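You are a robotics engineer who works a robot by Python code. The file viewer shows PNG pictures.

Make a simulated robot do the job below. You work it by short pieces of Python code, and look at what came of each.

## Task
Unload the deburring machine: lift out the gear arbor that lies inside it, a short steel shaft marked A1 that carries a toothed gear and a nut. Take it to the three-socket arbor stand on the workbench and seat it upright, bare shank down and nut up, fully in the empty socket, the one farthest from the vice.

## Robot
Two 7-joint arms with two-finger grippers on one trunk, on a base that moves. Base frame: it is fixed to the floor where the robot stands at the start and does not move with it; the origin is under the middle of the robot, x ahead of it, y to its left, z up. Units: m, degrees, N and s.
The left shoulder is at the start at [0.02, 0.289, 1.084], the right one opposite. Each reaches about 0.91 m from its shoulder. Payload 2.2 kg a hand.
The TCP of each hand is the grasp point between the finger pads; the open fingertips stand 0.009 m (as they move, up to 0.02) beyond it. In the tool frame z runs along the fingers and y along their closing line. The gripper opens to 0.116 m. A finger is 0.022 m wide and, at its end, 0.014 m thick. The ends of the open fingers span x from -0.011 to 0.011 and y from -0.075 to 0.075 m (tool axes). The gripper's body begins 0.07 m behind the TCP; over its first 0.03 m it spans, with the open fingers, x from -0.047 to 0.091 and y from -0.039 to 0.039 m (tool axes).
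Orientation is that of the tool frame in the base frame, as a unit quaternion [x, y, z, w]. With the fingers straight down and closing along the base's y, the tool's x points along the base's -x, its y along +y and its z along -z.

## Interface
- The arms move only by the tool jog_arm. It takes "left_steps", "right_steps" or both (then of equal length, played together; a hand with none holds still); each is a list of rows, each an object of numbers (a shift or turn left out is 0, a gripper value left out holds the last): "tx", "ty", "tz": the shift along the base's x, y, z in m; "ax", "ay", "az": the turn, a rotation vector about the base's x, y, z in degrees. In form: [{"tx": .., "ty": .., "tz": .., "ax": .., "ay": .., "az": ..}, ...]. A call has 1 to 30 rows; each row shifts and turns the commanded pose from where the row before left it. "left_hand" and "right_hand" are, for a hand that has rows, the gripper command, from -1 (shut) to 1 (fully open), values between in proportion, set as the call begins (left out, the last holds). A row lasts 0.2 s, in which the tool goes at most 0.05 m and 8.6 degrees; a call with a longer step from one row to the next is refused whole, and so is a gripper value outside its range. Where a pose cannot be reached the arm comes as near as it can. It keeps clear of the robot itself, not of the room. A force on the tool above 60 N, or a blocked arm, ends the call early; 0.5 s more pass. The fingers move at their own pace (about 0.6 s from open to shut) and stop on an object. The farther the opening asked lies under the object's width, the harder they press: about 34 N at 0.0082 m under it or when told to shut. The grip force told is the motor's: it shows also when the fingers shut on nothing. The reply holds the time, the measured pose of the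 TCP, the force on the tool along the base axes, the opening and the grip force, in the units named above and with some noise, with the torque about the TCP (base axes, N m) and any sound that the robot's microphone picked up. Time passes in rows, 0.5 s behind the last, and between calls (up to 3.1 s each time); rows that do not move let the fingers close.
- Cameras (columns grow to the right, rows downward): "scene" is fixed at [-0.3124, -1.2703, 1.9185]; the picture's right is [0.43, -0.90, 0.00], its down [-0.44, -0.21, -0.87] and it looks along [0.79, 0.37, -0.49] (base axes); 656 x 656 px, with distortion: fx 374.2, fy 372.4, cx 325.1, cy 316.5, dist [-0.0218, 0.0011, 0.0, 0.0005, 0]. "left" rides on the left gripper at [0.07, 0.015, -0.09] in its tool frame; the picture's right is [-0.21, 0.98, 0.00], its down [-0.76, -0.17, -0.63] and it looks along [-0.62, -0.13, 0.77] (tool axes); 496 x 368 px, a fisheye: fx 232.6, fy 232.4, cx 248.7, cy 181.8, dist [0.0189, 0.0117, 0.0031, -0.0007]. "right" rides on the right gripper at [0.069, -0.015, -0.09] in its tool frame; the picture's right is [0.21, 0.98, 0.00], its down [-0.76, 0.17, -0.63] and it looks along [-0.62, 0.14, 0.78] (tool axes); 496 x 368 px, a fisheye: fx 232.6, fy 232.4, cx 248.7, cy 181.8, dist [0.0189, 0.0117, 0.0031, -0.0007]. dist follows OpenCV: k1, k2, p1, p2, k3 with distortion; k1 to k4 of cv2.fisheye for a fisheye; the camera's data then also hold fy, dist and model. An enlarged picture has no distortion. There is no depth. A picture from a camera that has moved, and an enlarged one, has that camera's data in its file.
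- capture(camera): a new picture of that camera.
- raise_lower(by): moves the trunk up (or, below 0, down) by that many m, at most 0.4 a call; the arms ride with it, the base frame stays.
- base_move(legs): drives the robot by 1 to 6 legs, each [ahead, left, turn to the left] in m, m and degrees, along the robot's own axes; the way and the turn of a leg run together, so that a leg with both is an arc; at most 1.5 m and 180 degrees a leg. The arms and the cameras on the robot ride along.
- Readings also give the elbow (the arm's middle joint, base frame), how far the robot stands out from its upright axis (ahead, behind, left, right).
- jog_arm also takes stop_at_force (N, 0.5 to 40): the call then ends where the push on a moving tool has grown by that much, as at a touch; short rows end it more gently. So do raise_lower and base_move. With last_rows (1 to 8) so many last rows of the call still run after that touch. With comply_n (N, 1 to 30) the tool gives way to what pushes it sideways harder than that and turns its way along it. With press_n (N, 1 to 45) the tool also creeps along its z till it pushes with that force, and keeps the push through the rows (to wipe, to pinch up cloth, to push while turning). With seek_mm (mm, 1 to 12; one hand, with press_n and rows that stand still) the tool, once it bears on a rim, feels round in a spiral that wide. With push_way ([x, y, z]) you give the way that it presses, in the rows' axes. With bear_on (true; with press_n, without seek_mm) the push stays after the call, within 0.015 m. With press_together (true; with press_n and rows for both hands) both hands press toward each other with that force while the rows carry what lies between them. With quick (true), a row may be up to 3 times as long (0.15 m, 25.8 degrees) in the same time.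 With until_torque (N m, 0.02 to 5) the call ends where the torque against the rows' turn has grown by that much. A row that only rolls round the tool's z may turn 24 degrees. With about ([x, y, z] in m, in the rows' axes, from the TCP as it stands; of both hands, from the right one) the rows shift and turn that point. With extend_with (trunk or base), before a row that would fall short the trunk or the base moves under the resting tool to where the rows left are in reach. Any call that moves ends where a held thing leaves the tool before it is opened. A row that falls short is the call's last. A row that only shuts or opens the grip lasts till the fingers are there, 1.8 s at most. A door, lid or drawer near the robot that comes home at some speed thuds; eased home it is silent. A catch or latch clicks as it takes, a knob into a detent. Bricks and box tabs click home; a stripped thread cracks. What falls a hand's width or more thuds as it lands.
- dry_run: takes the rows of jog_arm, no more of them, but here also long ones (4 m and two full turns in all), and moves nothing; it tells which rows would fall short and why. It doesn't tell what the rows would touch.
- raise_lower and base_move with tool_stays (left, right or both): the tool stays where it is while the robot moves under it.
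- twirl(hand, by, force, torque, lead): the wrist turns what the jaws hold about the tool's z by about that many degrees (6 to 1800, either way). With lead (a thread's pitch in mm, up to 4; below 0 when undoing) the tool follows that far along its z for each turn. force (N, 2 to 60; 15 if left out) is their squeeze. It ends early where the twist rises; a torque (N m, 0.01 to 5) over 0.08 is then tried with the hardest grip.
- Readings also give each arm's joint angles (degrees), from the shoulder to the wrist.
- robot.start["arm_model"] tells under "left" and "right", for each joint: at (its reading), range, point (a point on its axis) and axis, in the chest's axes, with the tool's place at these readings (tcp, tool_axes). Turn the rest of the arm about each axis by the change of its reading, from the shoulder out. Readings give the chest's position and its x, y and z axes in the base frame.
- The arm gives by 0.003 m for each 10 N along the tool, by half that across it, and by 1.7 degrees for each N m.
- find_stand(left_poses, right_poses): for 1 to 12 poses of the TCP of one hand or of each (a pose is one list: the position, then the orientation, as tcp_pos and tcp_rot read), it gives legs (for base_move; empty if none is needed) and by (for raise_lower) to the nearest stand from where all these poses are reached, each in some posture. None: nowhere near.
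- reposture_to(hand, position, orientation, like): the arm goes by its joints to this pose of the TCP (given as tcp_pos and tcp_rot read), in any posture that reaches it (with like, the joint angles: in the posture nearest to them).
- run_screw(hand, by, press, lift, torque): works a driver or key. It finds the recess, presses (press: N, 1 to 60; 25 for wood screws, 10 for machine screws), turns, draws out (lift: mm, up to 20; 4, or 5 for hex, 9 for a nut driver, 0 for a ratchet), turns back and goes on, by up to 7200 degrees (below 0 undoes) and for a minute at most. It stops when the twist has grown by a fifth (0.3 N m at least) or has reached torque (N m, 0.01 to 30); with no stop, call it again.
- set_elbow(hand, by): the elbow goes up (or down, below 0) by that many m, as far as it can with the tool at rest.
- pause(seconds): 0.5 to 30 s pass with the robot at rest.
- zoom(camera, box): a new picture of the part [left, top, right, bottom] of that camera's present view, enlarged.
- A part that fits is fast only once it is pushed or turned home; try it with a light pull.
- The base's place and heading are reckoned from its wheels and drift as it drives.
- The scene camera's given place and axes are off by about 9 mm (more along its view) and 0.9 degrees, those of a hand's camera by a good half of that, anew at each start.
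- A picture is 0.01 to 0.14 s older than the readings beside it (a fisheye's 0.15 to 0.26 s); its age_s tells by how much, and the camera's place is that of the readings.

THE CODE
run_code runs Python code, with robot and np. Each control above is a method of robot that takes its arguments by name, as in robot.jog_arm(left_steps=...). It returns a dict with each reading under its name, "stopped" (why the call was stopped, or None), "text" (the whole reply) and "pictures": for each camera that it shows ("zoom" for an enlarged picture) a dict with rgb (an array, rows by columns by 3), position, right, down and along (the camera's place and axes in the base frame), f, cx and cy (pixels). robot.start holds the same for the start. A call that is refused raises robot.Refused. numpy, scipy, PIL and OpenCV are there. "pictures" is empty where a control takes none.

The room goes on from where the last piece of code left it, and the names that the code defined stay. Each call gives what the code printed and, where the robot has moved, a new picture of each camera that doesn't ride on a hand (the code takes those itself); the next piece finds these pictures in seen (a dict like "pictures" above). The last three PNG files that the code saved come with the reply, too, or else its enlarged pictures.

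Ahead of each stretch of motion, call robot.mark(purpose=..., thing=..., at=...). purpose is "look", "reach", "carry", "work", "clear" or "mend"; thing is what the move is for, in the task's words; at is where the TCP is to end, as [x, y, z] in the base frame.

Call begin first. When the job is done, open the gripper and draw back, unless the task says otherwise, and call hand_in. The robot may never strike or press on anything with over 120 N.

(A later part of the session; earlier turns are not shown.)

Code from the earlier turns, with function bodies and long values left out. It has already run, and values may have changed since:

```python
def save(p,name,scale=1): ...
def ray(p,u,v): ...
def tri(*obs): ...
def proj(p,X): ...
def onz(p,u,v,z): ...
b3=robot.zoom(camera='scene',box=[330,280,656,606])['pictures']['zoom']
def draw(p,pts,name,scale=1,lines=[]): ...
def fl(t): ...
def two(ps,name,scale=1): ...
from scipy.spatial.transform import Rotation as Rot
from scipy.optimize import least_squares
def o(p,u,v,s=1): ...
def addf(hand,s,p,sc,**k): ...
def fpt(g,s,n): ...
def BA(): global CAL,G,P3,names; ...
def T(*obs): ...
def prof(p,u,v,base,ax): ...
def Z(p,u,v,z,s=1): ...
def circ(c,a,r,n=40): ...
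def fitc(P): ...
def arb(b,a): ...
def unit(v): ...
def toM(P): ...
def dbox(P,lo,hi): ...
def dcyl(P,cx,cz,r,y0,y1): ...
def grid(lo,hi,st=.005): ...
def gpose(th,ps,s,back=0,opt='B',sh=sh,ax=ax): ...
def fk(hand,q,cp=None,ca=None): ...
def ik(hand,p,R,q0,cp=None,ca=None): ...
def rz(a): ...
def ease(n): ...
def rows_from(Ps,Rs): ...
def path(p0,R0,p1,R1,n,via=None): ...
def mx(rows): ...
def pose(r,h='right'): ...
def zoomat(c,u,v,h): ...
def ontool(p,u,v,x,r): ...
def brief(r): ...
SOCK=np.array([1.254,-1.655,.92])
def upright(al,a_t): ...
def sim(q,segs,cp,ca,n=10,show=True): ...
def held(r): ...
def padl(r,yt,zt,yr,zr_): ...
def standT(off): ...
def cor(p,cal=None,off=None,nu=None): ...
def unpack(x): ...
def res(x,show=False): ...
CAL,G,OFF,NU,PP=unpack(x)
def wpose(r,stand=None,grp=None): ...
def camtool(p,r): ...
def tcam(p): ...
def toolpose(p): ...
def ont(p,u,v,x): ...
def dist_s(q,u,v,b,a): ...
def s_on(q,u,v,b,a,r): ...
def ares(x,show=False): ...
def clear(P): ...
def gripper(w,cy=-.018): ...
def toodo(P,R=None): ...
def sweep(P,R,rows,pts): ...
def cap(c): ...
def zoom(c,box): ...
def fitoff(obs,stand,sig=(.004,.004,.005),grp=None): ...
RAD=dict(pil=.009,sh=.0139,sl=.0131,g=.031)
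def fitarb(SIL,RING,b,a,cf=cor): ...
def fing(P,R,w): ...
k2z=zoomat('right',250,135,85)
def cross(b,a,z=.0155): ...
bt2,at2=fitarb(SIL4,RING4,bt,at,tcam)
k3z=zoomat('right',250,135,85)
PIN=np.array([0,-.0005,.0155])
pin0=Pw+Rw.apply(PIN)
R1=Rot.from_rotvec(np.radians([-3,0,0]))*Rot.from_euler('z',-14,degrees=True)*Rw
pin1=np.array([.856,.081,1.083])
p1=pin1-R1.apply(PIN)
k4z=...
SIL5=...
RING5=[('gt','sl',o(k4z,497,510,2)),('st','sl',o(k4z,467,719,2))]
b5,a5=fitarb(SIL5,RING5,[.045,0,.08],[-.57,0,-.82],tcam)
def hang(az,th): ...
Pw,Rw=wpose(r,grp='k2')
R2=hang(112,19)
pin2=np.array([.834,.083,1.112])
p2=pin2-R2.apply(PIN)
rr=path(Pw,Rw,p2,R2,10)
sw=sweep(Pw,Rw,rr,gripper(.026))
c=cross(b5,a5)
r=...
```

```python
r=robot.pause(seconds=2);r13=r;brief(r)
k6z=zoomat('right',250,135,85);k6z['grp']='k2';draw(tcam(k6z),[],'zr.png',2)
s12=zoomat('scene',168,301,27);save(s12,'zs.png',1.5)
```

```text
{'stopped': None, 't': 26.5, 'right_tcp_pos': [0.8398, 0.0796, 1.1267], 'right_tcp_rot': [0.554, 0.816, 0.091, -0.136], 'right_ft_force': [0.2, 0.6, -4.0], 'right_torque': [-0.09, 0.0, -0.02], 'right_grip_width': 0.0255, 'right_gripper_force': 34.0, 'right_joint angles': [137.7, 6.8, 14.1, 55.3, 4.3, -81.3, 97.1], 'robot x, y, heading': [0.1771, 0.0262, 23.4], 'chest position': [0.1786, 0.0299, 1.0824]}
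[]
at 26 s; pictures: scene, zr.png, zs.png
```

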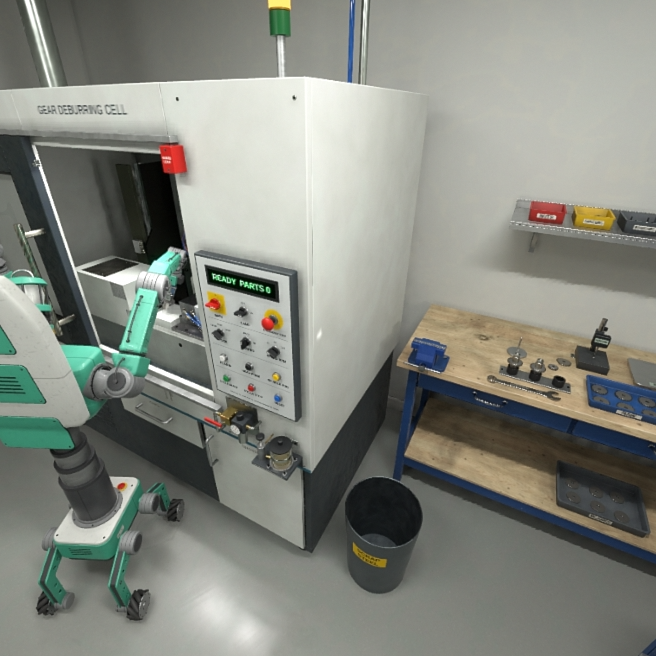

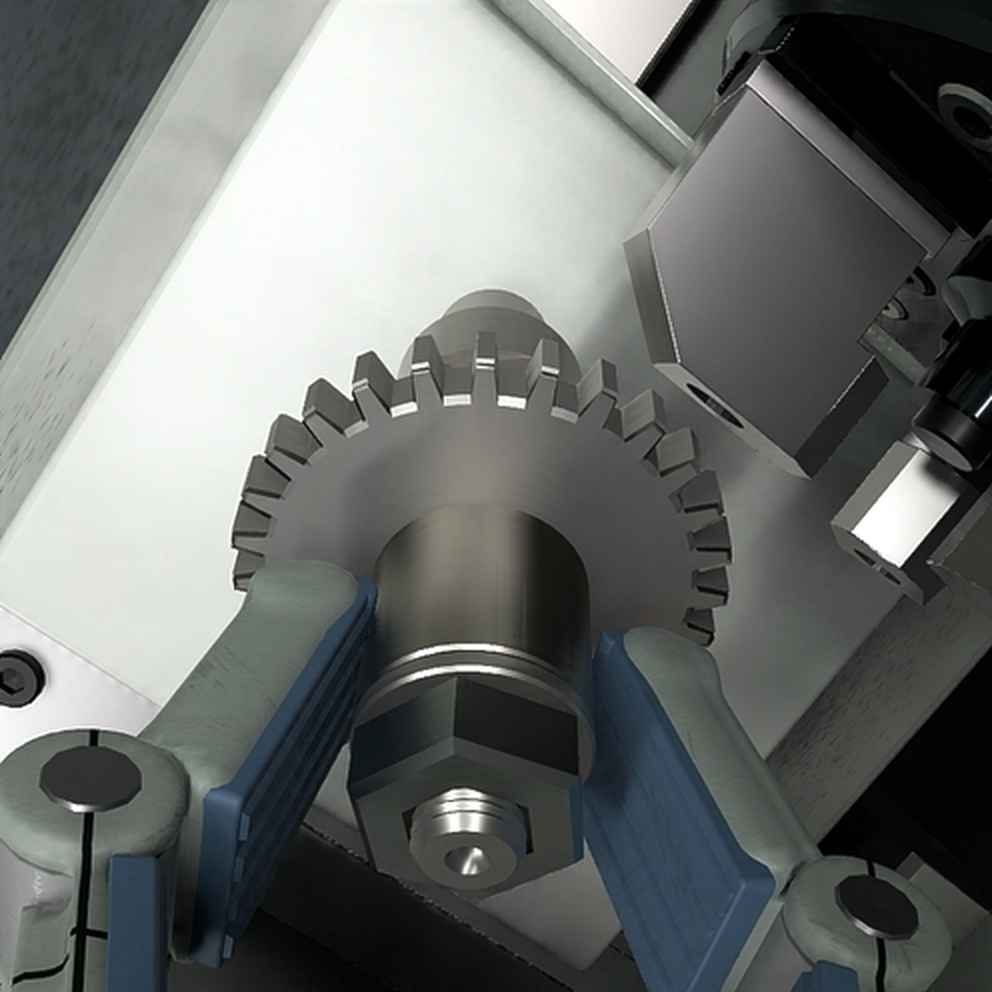

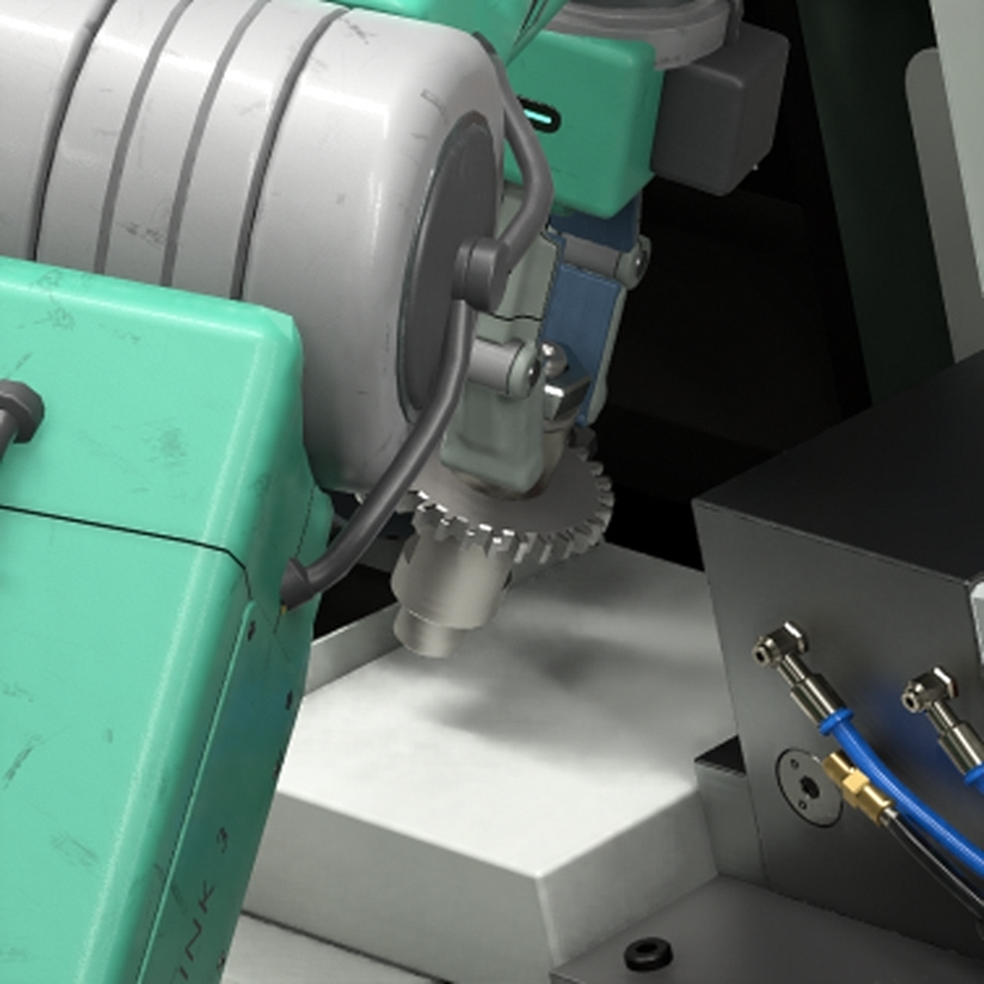

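```python
def fitarb2(SIL,CIRC,AXP,b,a,cf=cor):
    def f(x):
        b=x[:3];a=unit(x[3:]);out=[np.linalg.norm(x[3:])-1]+[dist_s(cf(p),u,v,b,a)-RAD[n] for n,(p,u,v) in SIL]
        for (s_,rad),(p,u,v) in CIRC:
            O,d=ray(cf(p),u,v);C=np.array(circ(b+s_*a,a,rad,721));X=O+d*((b+s_*a-O)@a)/(d@a)
            out.append(np.linalg.norm(np.cross(C-O,d),axis=1).min()*np.sign(np.linalg.norm(X-b-s_*a)-rad))
        for s_,(p,u,v) in AXP:
            O,d=ray(cf(p),u,v);out+=list(np.cross(b+s_*a-O,d))
        return 1000*np.array(out)
    s=least_squares(f,np.r_[b,a],x_scale=.01,diff_step=None);print(s.x,s.fun.round(1));return s.x[:3],unit(s.x[3:])
P,R=toolpose(k6z)
SILs=[('pil',o(s12,395,620,1.5)),('pil',o(s12,462,638,1.5)),('sh',o(s12,393,570,1.5)),('sh',o(s12,408,540,1.5)),('sh',o(s12,499,605,1.5)),('sh',o(s12,515,572,1.5)),('sl',o(s12,556,466,1.5))]
SILh=[('sl',o(k6z,589,600,2)),('sl',o(k6z,592,660,2)),('sl',o(k6z,376,570,2))]
CH=[((.001,.009),o(k6z,492,290,2)),((.001,.009),o(k6z,450,307,2)),((.001,.009),o(k6z,540,312,2)),((.016,.0139),o(k6z,490,306,2)),((.016,.0139),o(k6z,410,350,2)),((.016,.0139),o(k6z,572,350,2)),((.0615,.0131),o(k6z,480,502,2)),((.0855,.0131),o(k6z,472,649,2)),
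 ((.0615,.031),o(k6z,486,366,2)),((.0615,.031),o(k6z,233,540,2)),((.0615,.031),o(k6z,731,560,2))]
AXP=[(.1027,o(k6z,465,861,2)),(.1027,o(s12,551,350,1.5))]
b6,a6=fitarb2(SILs+SILh,CH,AXP,P+R.apply([.013,0,.093]),R.apply([-.17,0,-.98]))
b_t,a_t=R.inv().apply(b6-P),R.inv().apply(a6);print(b_t,a_t,cross(b_t,a_t))
bh,ah=fitarb2(SILh,CH,AXP[:1],b_t,a_t,tcam);print(cross(bh,ah))
draw(cor(k6z),[],'zr.png',2,arb(b6,a6));draw(cor(s12),[P+R.apply([-.012,y,-.024]) for y in (-.0342,.0333)],'zs.png',1.5,arb(b6,a6))
```

```text
[ 0.8193  0.1208  1.0461  0.1935 -0.4604  0.8664] [-0.  -0.2 -0.5  0.2 -0.4 -0.   0.4  0.2  0.2  0.2  0.4 -0.2 -0.1  0.   0.2 -0.1  0.1  0.9  0.4  0.4  0.1 -0.3 -0.1  0.6 -0.2  0.1 -0.9 -1.4]
[ 0.0162 -0.0005  0.0909] [-0.1935  0.0051 -0.9811] ('at z', 0.0155, array([ 0.0014, -0.0001,  0.0155]), 's', np.float64(0.0768), 'theta', np.float64(11.2))
[ 0.0162 -0.0003  0.0906 -0.185  -0.0022 -0.9827] [-0.   0.2  0.3  0.2 -0.2  0.1 -0.1  0.1 -0.  -0.   0.5 -0.1 -0.2 -0.2 -0.3  0.1 -0.2  0.2]
('at z', 0.0155, array([ 0.0021, -0.0005,  0.0155]), 's', np.float64(0.0764), 'theta', np.float64(10.7))
at 26 s; pictures: zr.png, zs.png
```

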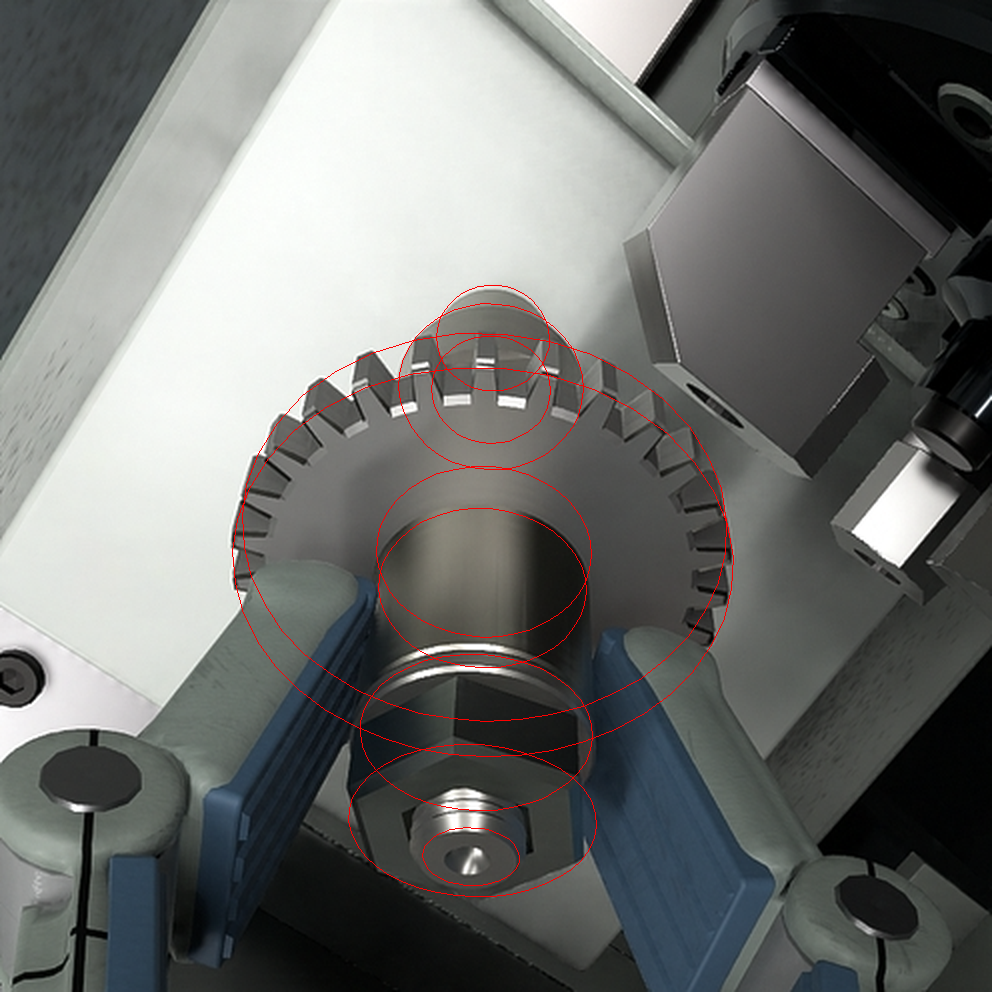

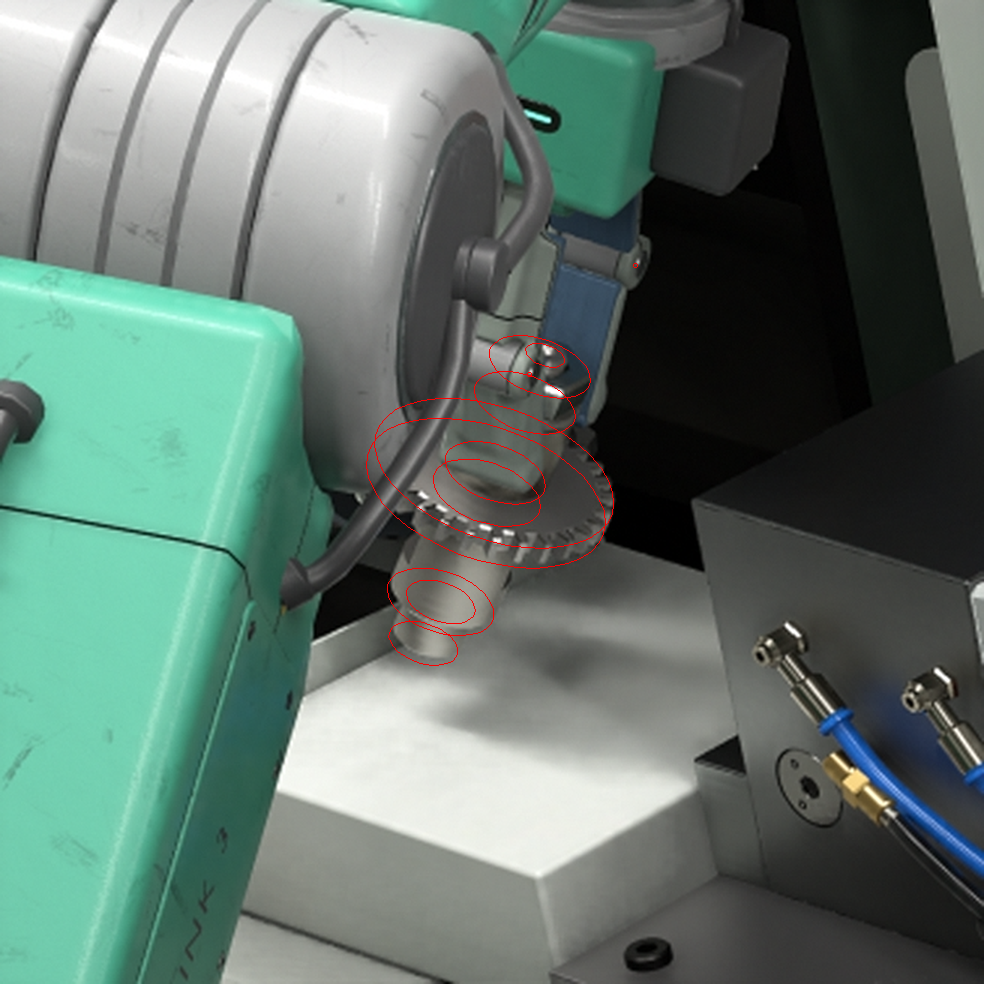

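```python
b_t=(b_t+bh)/2;a_t=unit(a_t+ah)
def upr(az,a_t):
    f=unit(np.array([1,0,0])-a_t*a_t[0]);return Rot.from_matrix(rz(az)@np.c_[f,np.cross(a_t,f),a_t].T)
Pw,Rw=pose(r);R3=upr(113,a_t);p3=np.array([.64,.063,1.15])
rr=path(Pw,Rw,p3,R3,12,via=[.80,.076,1.152]);pts=np.r_[gripper(.026),np.concatenate(arb(b_t,a_t))];sw=sweep(Pw,Rw,rr,pts);print(sw,mx(rr))
t=robot.dry_run(right_steps=rr)['text'];print(t)
if 'every row' in t and min(c for k,c in sw)>.003:
    robot.mark(purpose='carry',thing='gear arbor A1',at=[float(v) for v in p3])
    r=robot.jog_arm(right_steps=rr);r14=r;print(r['text'])
    k7z=zoomat('right',250,135,85);draw(tcam(k7z),[],'zr.png',2,arb(b_t,a_t))
    k7=cap('right');save(k7,'r.png',2)
```

```text
[('jaws', 0.005), ('jaws', 0.007), ('jaws', 0.016), ('jaws', 0.031), ('block', 0.036), ('block', 0.046), ('block', 0.059), ('block', 0.075), ('block', 0.092), ('block', 0.11), ('block', 0.12), ('block', 0.125)] (np.float64(0.021002420105460502), np.float64(3.0726158964199084))
every row is in reach
t: 29.2
left_tcp_pos: [0.3304, 0.3687, 1.2529]
left_tcp_rot: [-0.204, 0.979, -0.001, -0.001]
left_ft_force: [0.0, -0.1, 0.1]
left_torque: [-0.02, 0.03, -0.01]
left_grip_width: 0.1146
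left_gripper_force: 0.0
left_joint angles: [159.2, 45.2, 73.2, 108.9, 146.3, 106.9, -114.8]
left_elbow: [0.0837, 0.562, 1.3409]
right_tcp_pos: [0.6399, 0.0615, 1.1484]
right_tcp_rot: [0.55, 0.83, -0.049, 0.08]
right_ft_force: [0.7, -0.8, -5.3]
right_torque: [0.01, -0.06, 0.0]
right_grip_width: 0.0255
right_gripper_force: 34.2
right_joint angles: [167.7, -7.3, 19.7, 94.1, -7.8, -75.5, 113.6]
right_elbow: [0.3823, -0.1359, 1.4249]
right joints allow a turn about the tool's z of: [70.0, -330.0]
trunk travel left (down, up): [-0.227, 0.263]
robot x, y, heading: [0.1771, 0.0262, 23.4]
stands out: [0.489, 0.303, 0.603, 0.351]
chest position: [0.1774, 0.032, 1.0813]
chest axes: [[0.9169, 0.3992, -0.0031], [-0.3992, 0.9169, -0.0017], [0.0021, 0.0028, 1.0]]
at 29 s; pictures: scene, zr.png, r.png
```

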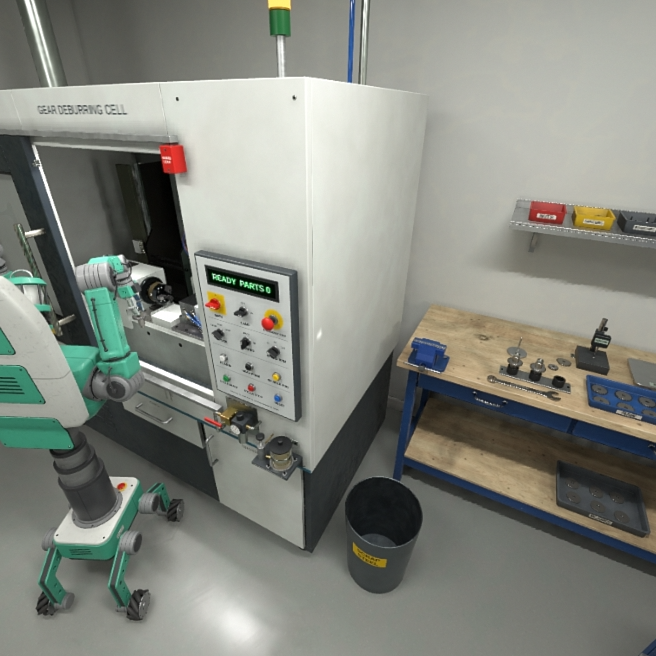

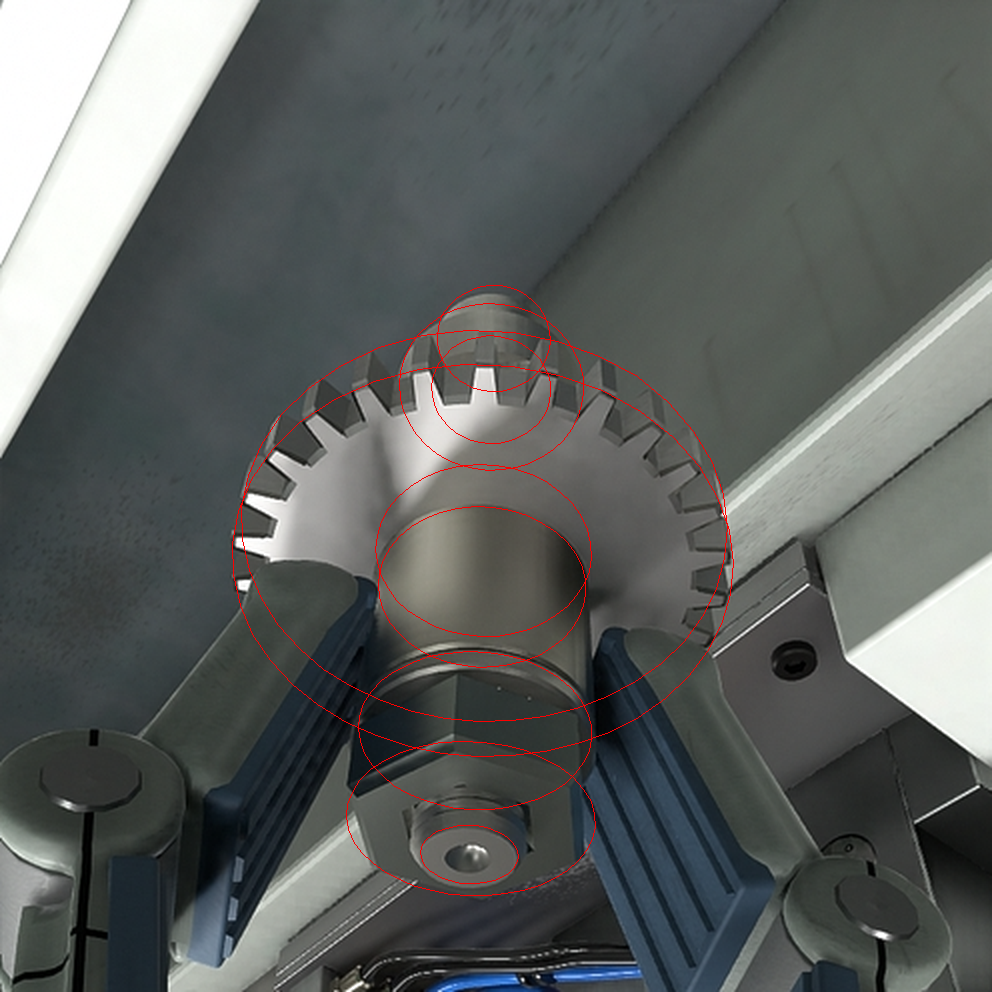

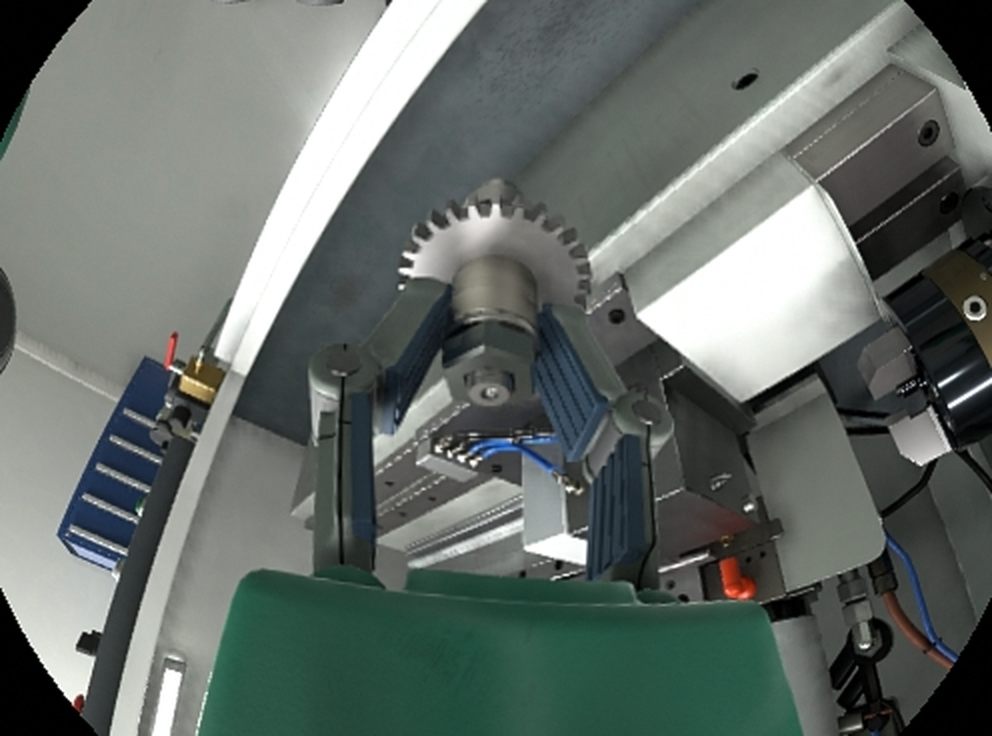

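```python
def ony(p,u,v,y):
    O,d=ray(cor(p),u,v);return O+d*(y-O[1])/d[1]
print('cabinet foot',Z(k7,146,356,0,2),'top',ony(*o(k7,57,535,2),-2.04))
def leg_to(cur,tgt):
    ph=tgt[2]-cur[2];D=np.array([tgt[0]-cur[0],tgt[1]-cur[1],0]);v=rz(-(cur[2]+ph/2))@D/np.sinc(ph/360)
    return [float(v[0]),float(v[1]),float(ph)]
cur=r['robot x, y, heading'];w1=(-.11,-.15,0);w2_=(-.02,-1.53,0)
legs=[leg_to(cur,w1),leg_to(w1,w2_)];print(legs)
p=np.array([cur[0],cur[1],0.]);h=cur[2];loc=rz(-h)@(pose(r)[0]-p)
for i in range(10):
    p=p+rz(h+legs[0][2]/20)@[legs[0][0]/10,legs[0][1]/10,0];h+=legs[0][2]/10;print((p+rz(h)@loc).round(2),end=' ')
robot.mark(purpose='carry',thing='gear arbor A1',at=[float(v) for v in np.array([w2_[0],w2_[1],0])+loc])
r=robot.base_move(legs=legs);r15=r;print();brief(r)
OFF[3]=OFF[2].copy();STAND=3
m1=cap('right');m2=cap('left')
BIN=[circ([.688,-1.09,0],[0,0,1],.137),circ([.688,-1.094,.43],[0,0,1],.16)]
CAB=[[[-.025,-2.04,0],[.32,-2.055,0],[.66,-2.07,0],[.66,-2.07,.5],[.66,-2.07,1]]]
SK=[circ(SOCK,[0,0,1],.0234)]
draw(cor(m1),[],'r.png',2,CAB+SK);draw(cor(m2),[],'l.png',2,BIN+SK)
```

```text
cabinet foot [-0.0171 -2.0836  0.    ] top [-0.0147 -2.04    0.9812]
[[-0.31907892097106105, -0.11511720724095327, -23.4], [0.09, -1.3800000000000001, 0.0]]
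[0.62 0.02 1.15] [ 0.59 -0.02  1.15] [ 0.56 -0.06  1.15] [ 0.53 -0.1   1.15] [ 0.5  -0.14  1.15] [ 0.47 -0.17  1.15] [ 0.44 -0.21  1.15] [ 0.4  -0.24  1.15] [ 0.37 -0.27  1.15] [ 0.33 -0.3   1.15] 
{'stopped': None, 't': 40.0, 'right_tcp_pos': [0.4332, -1.7348, 1.1479], 'right_tcp_rot': [0.705, 0.703, -0.065, 0.068], 'right_ft_force': [-0.9, -0.6, -5.4], 'right_torque': [0.0, 0.0, -0.01], 'right_grip_width': 0.0255, 'right_gripper_force': 33.7, 'right_joint angles': [167.6, -7.4, 19.7, 93.9, -7.7, -75.6, 113.6], 'robot x, y, heading': [-0.0077, -1.5837, 0.4], 'chest position': [-0.004, -1.5824, 1.0825]}
[]
at 40 s; pictures: scene, r.png, l.png
```

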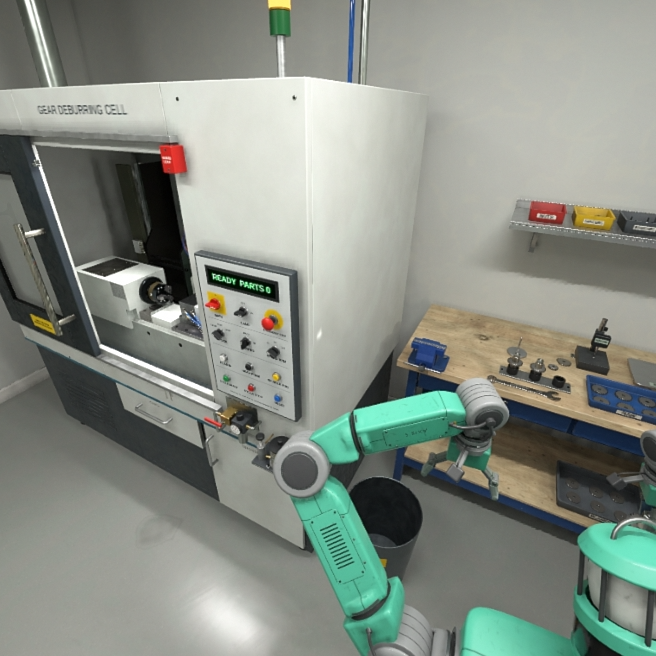

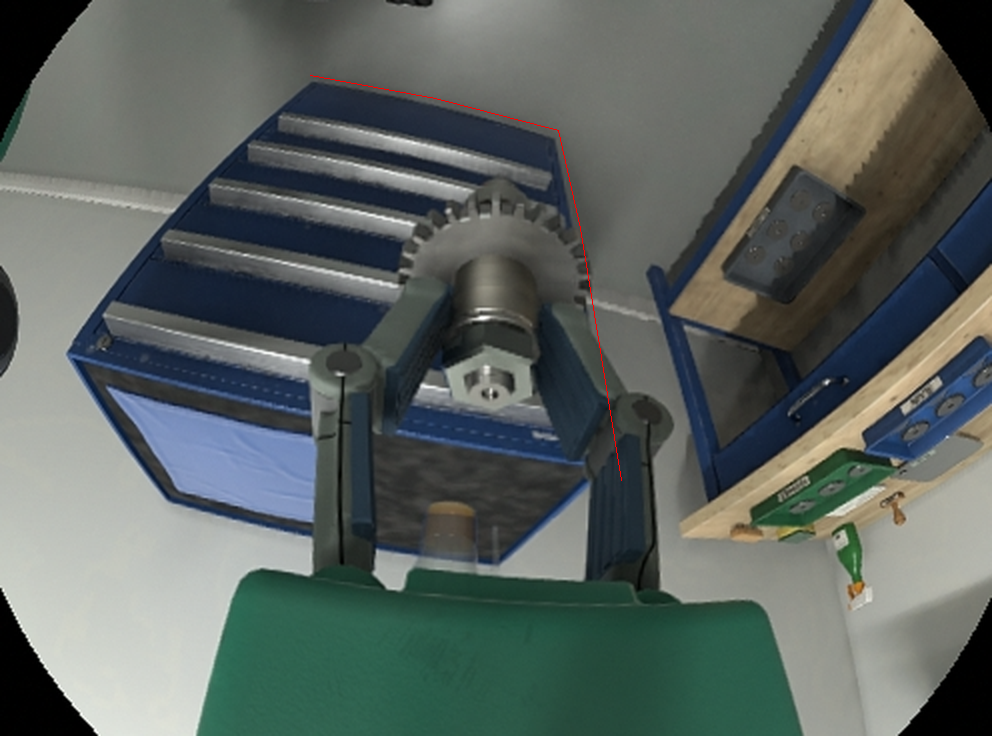

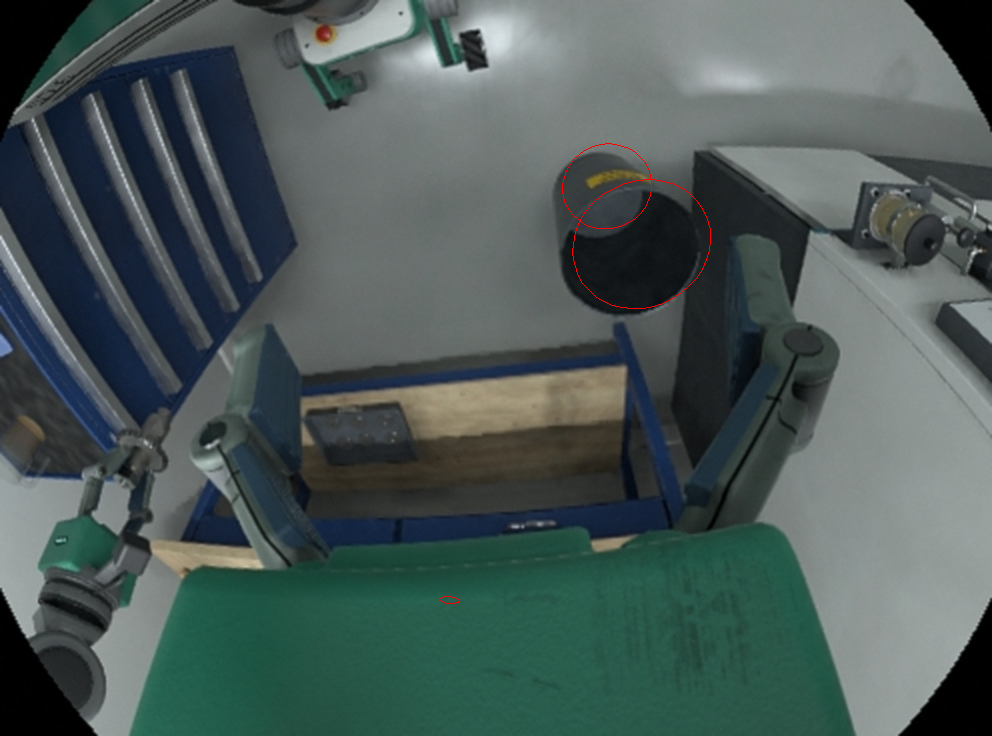

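```python
n1=zoom('scene',[420,420,510,510]);save(n1,'zs.png',1.5)
n2=zoom('left',[260,55,400,195]);save(n2,'zl.png',2)
n3=zoom('left',[35,195,105,265]);
P,R=wpose(r);draw(cor(n3),[],'zr.png',2,arb(P+R.apply(b_t),R.apply(a_t)))
print('cabinet',T(o(m1,315,82,2),o(m2,234,46,2)),T(o(m1,556,138,2),o(m2,298,245,2)),'handle',T(o(m1,279,122,2),o(m2,178,71,2)),T(o(m1,163,243,2),o(m2,32,122,2)))
```

```text
cabinet (array([-0.0137, -2.0587, -0.0054]), [0.0004, 0.0004]) (array([ 0.6529, -2.0837,  0.0286]), [0.0016, 0.0016]) handle (array([ 0.0318, -2.0366,  0.3361]), [0.0027, 0.0027]) (array([ 0.0499, -2.0135,  0.7961]), [0.0027, 0.0027])
at 40 s; pictures: zs.png, zl.png, zr.png
```

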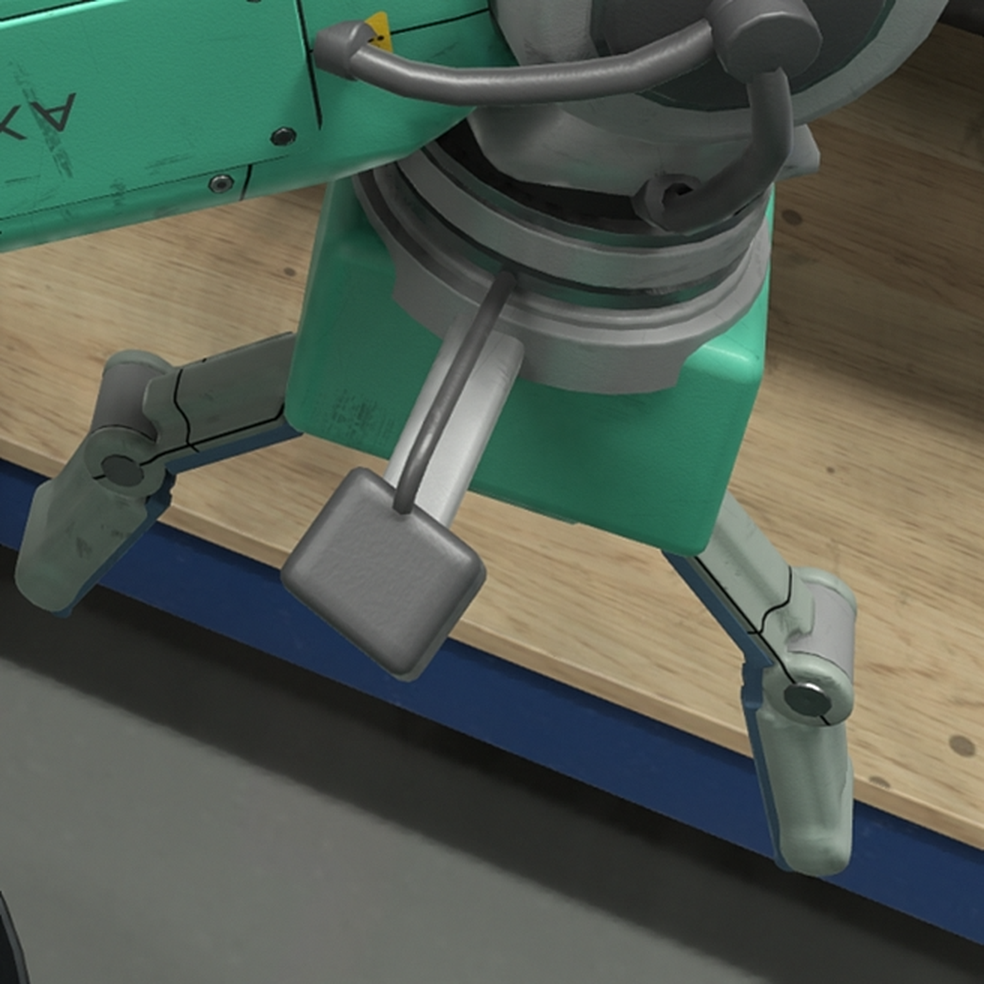

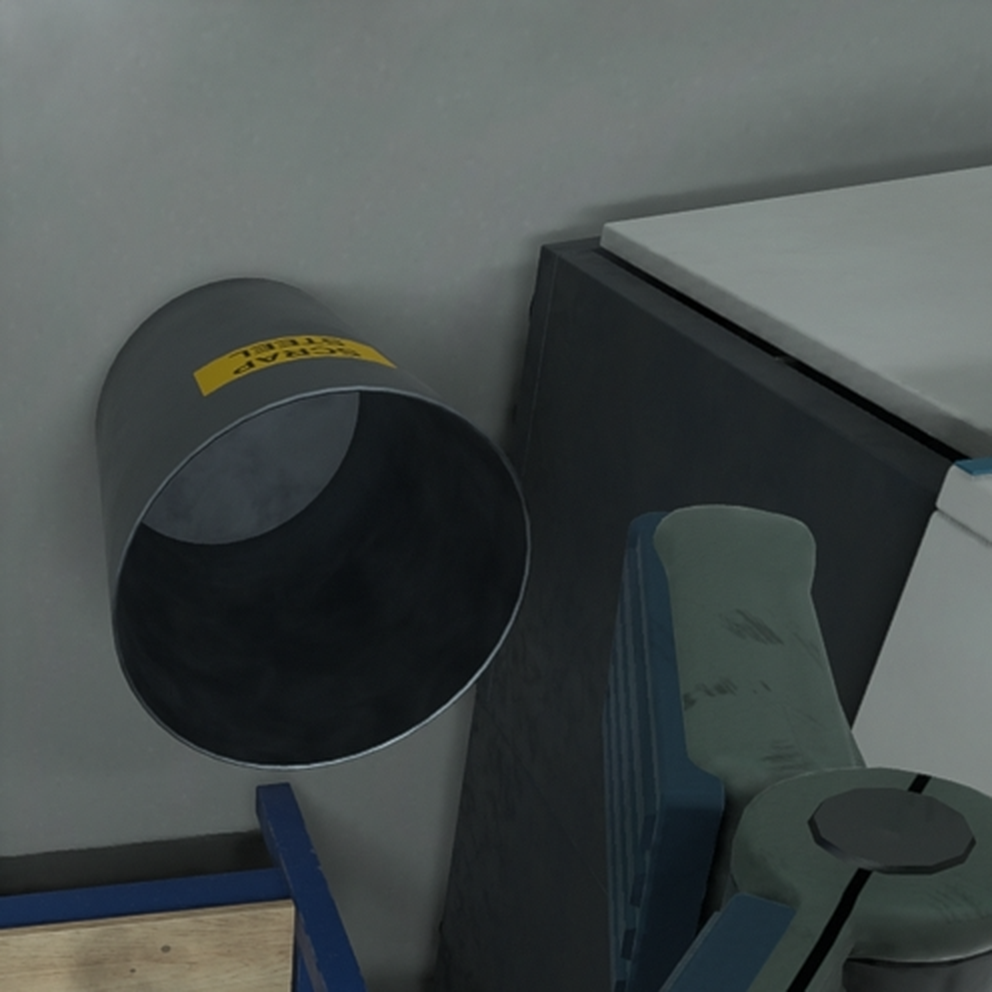

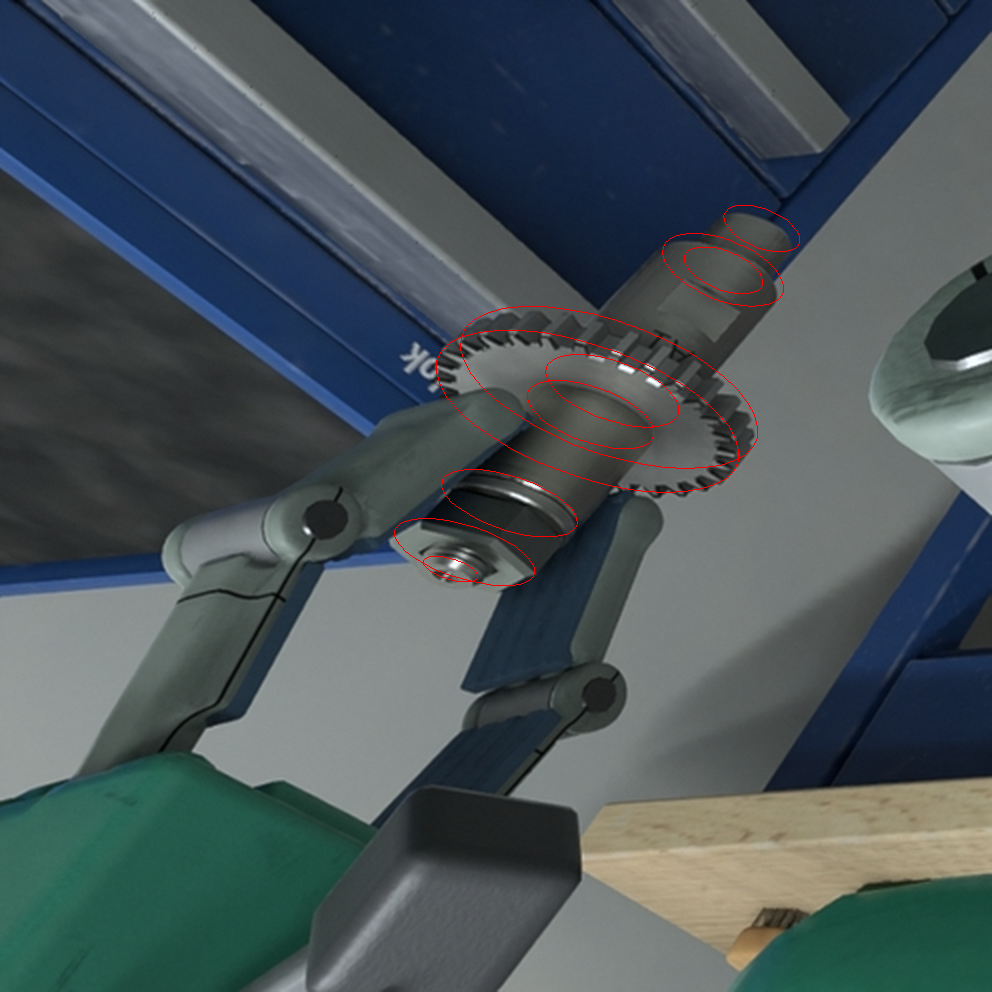

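```python
pl,Rl=pose(r,'left')
pairs=[(o(n2,204,396,2),o(b3,169,828,1.5)),(o(n2,193,375,2),o(b3,164,853,1.5)),(o(n2,398,367,2),o(b3,68,775,1.5))]
def f(x):
    off=dict(OFF);off[3]=x;Q,t=standT(x);out=[]
    for s_,uv in ((1,(122,470)),(-1,(806,698))):
        X=Q@(pl+Rl.apply(fpt(G,s_,'pin')))+t;O,d=ray(cor(n1),*o(n1,*uv,1.5)[1:]);out+=list(np.cross(X-O,d))
    for a,b in pairs:
        O1,d1=ray(cor(a[0],None,off),*a[1:]);O2,d2=ray(cor(b[0]),*b[1:]);out.append((O1-O2)@unit(np.cross(d1,d2))/2)
    return np.array(out)*1000
s=least_squares(f,OFF[3],x_scale=.01);OFF[3]=s.x;print(s.x,s.fun.round(1))
Q,t=standT(OFF[3]);cur=r['robot x, y, heading'];bw=Q@[cur[0],cur[1],0]+t;hw=cur[2]+np.degrees(s.x[2]);print('true base',bw,hw)
print('cabinet',T(o(m1,315,82,2),o(m2,234,46,2))[0],T(o(m1,556,138,2),o(m2,298,245,2))[0],'handle',T(o(m1,163,243,2),o(m2,32,122,2))[0])
print('bin',fitc([Z(n2,u,v,.43,2) for u,v in [(113,620),(150,505),(360,388),(500,450),(528,560),(440,715),(290,767),(160,725)]]),'leg',Z(n2,257,788,0,2),Z(n2,289,784,0,2),'wheel',Z(m2,487,66,.05,2))
cp=np.array([.693,-1.6,1.083]);RU=upr(90,a_t)
q=sim(np.array(r['right_joint angles']),[(SOCK+[0,0,.11],RU),(SOCK+[0,0,.06],RU)],cp,np.eye(3))
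```

```text
[-0.0403  0.0267  0.0225] [-0.5 -0.  -0.4  0.3  0.3  0.3  0.  -0.2  0.7]
true base [-0.0106 -1.5748  0.    ] 1.6895697000117158
cabinet [-0.0165 -2.0464 -0.0054] [ 0.6504 -2.0601  0.0286] handle [ 0.0463 -2.0002  0.7961]
bin (array([ 0.689, -1.096]), np.float64(0.16147331118854946)) leg [ 1.1774 -1.0769  0.    ] [ 1.1785 -1.0359  0.    ] wheel [ 0.2554 -1.3519  0.05  ]
    [138. -20.  17.  64.  -8. -75. 118.] min j6 73 err 0.0 turn 1 elbow [ 0.9581 -1.7566  1.3159]
    [135. -21.  17.  67.  -8. -69. 119.] min j6 69 err 0.0 turn 0 elbow [ 0.9681 -1.7516  1.3017]
at 40 s; pictures: none, as the robot has not moved
```

```python
lg=leg_to((bw[0],bw[1],hw),(.69,-1.585,-1));print(lg)
robot.mark(purpose='carry',thing='gear arbor A1',at=[float(v) for v in toodo(np.array([.69,-1.585,0])+rz(-1)@loc)])
r=robot.base_move(legs=[lg]);r16=r;brief(r)
OFF[4]=OFF[3].copy();STAND=4
m3=cap('right');m4=cap('left')
draw(cor(m3),[],'r.png',2,SK);draw(cor(m4),[],'l.png',2,SK)
```

```text
[0.7005679199959001, -0.01441443477601488, -2.689569700011716]
{'stopped': None, 't': 60.8, 'right_tcp_pos': [1.1186, -1.7893, 1.1482], 'right_tcp_rot': [0.726, 0.681, -0.068, 0.066], 'right_ft_force': [-0.3, -0.9, -5.4], 'right_torque': [0.01, 0.04, 0.0], 'right_grip_width': 0.0255, 'right_gripper_force': 33.7, 'right_joint angles': [167.7, -7.3, 19.7, 94.0, -7.7, -75.6, 113.5], 'robot x, y, heading': [0.689, -1.6128, -2.9], 'chest position': [0.6916, -1.6108, 1.0821]}
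[]
at 61 s; pictures: scene, r.png, l.png
```

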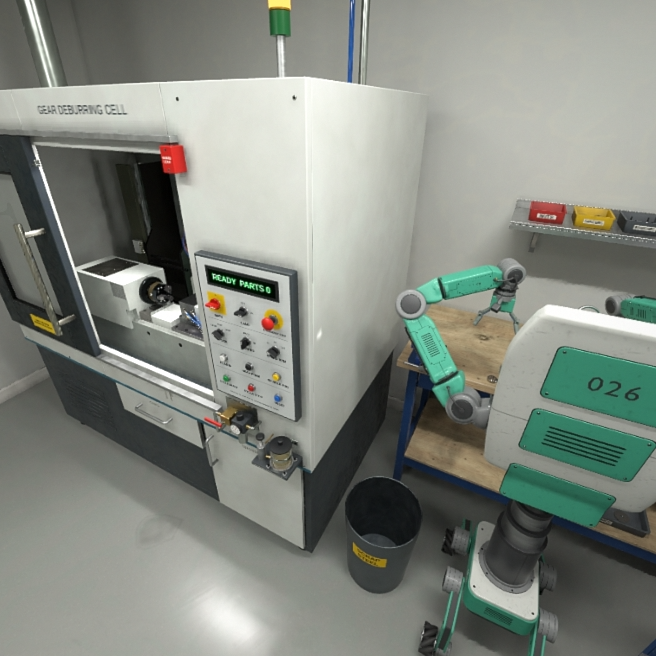

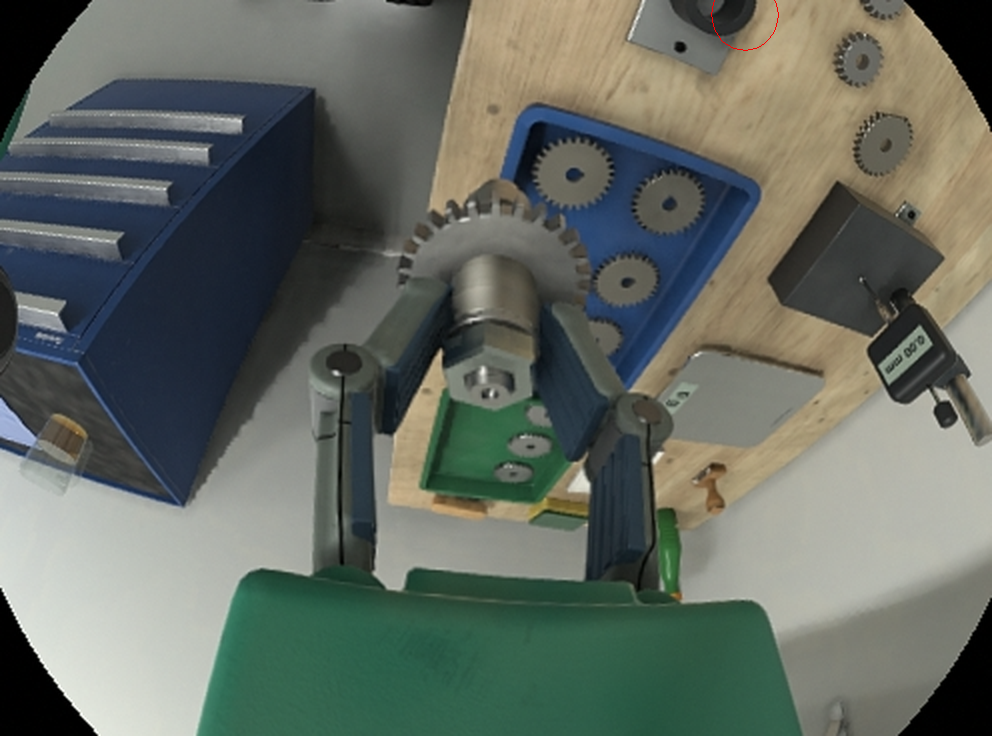

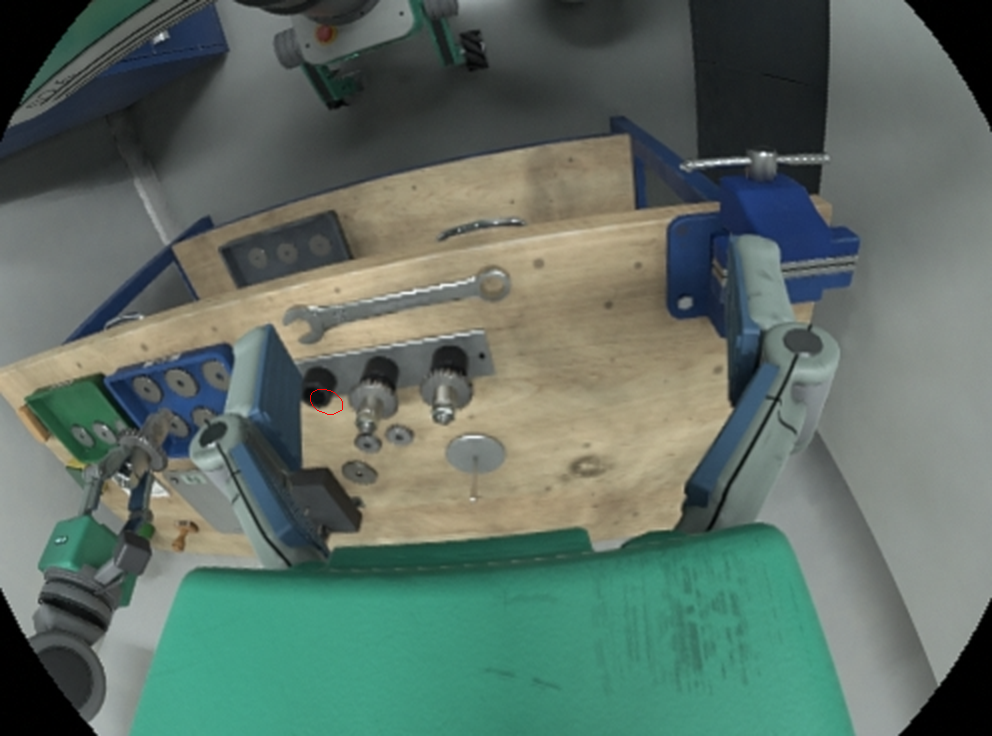

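```python
q1=zoom('left',[140,160,230,250]);save(q1,'zl.png',2)
q2=zoom('right',[305,0,465,160]);save(q2,'zr.png',2)
q3=zoom('right',[308,0,388,80]);q4=zoom('left',[140,174,180,214]);two([q3,q4],'zs.png',1.5)
```

```text
at 61 s; pictures: zl.png, zr.png, zs.png
```

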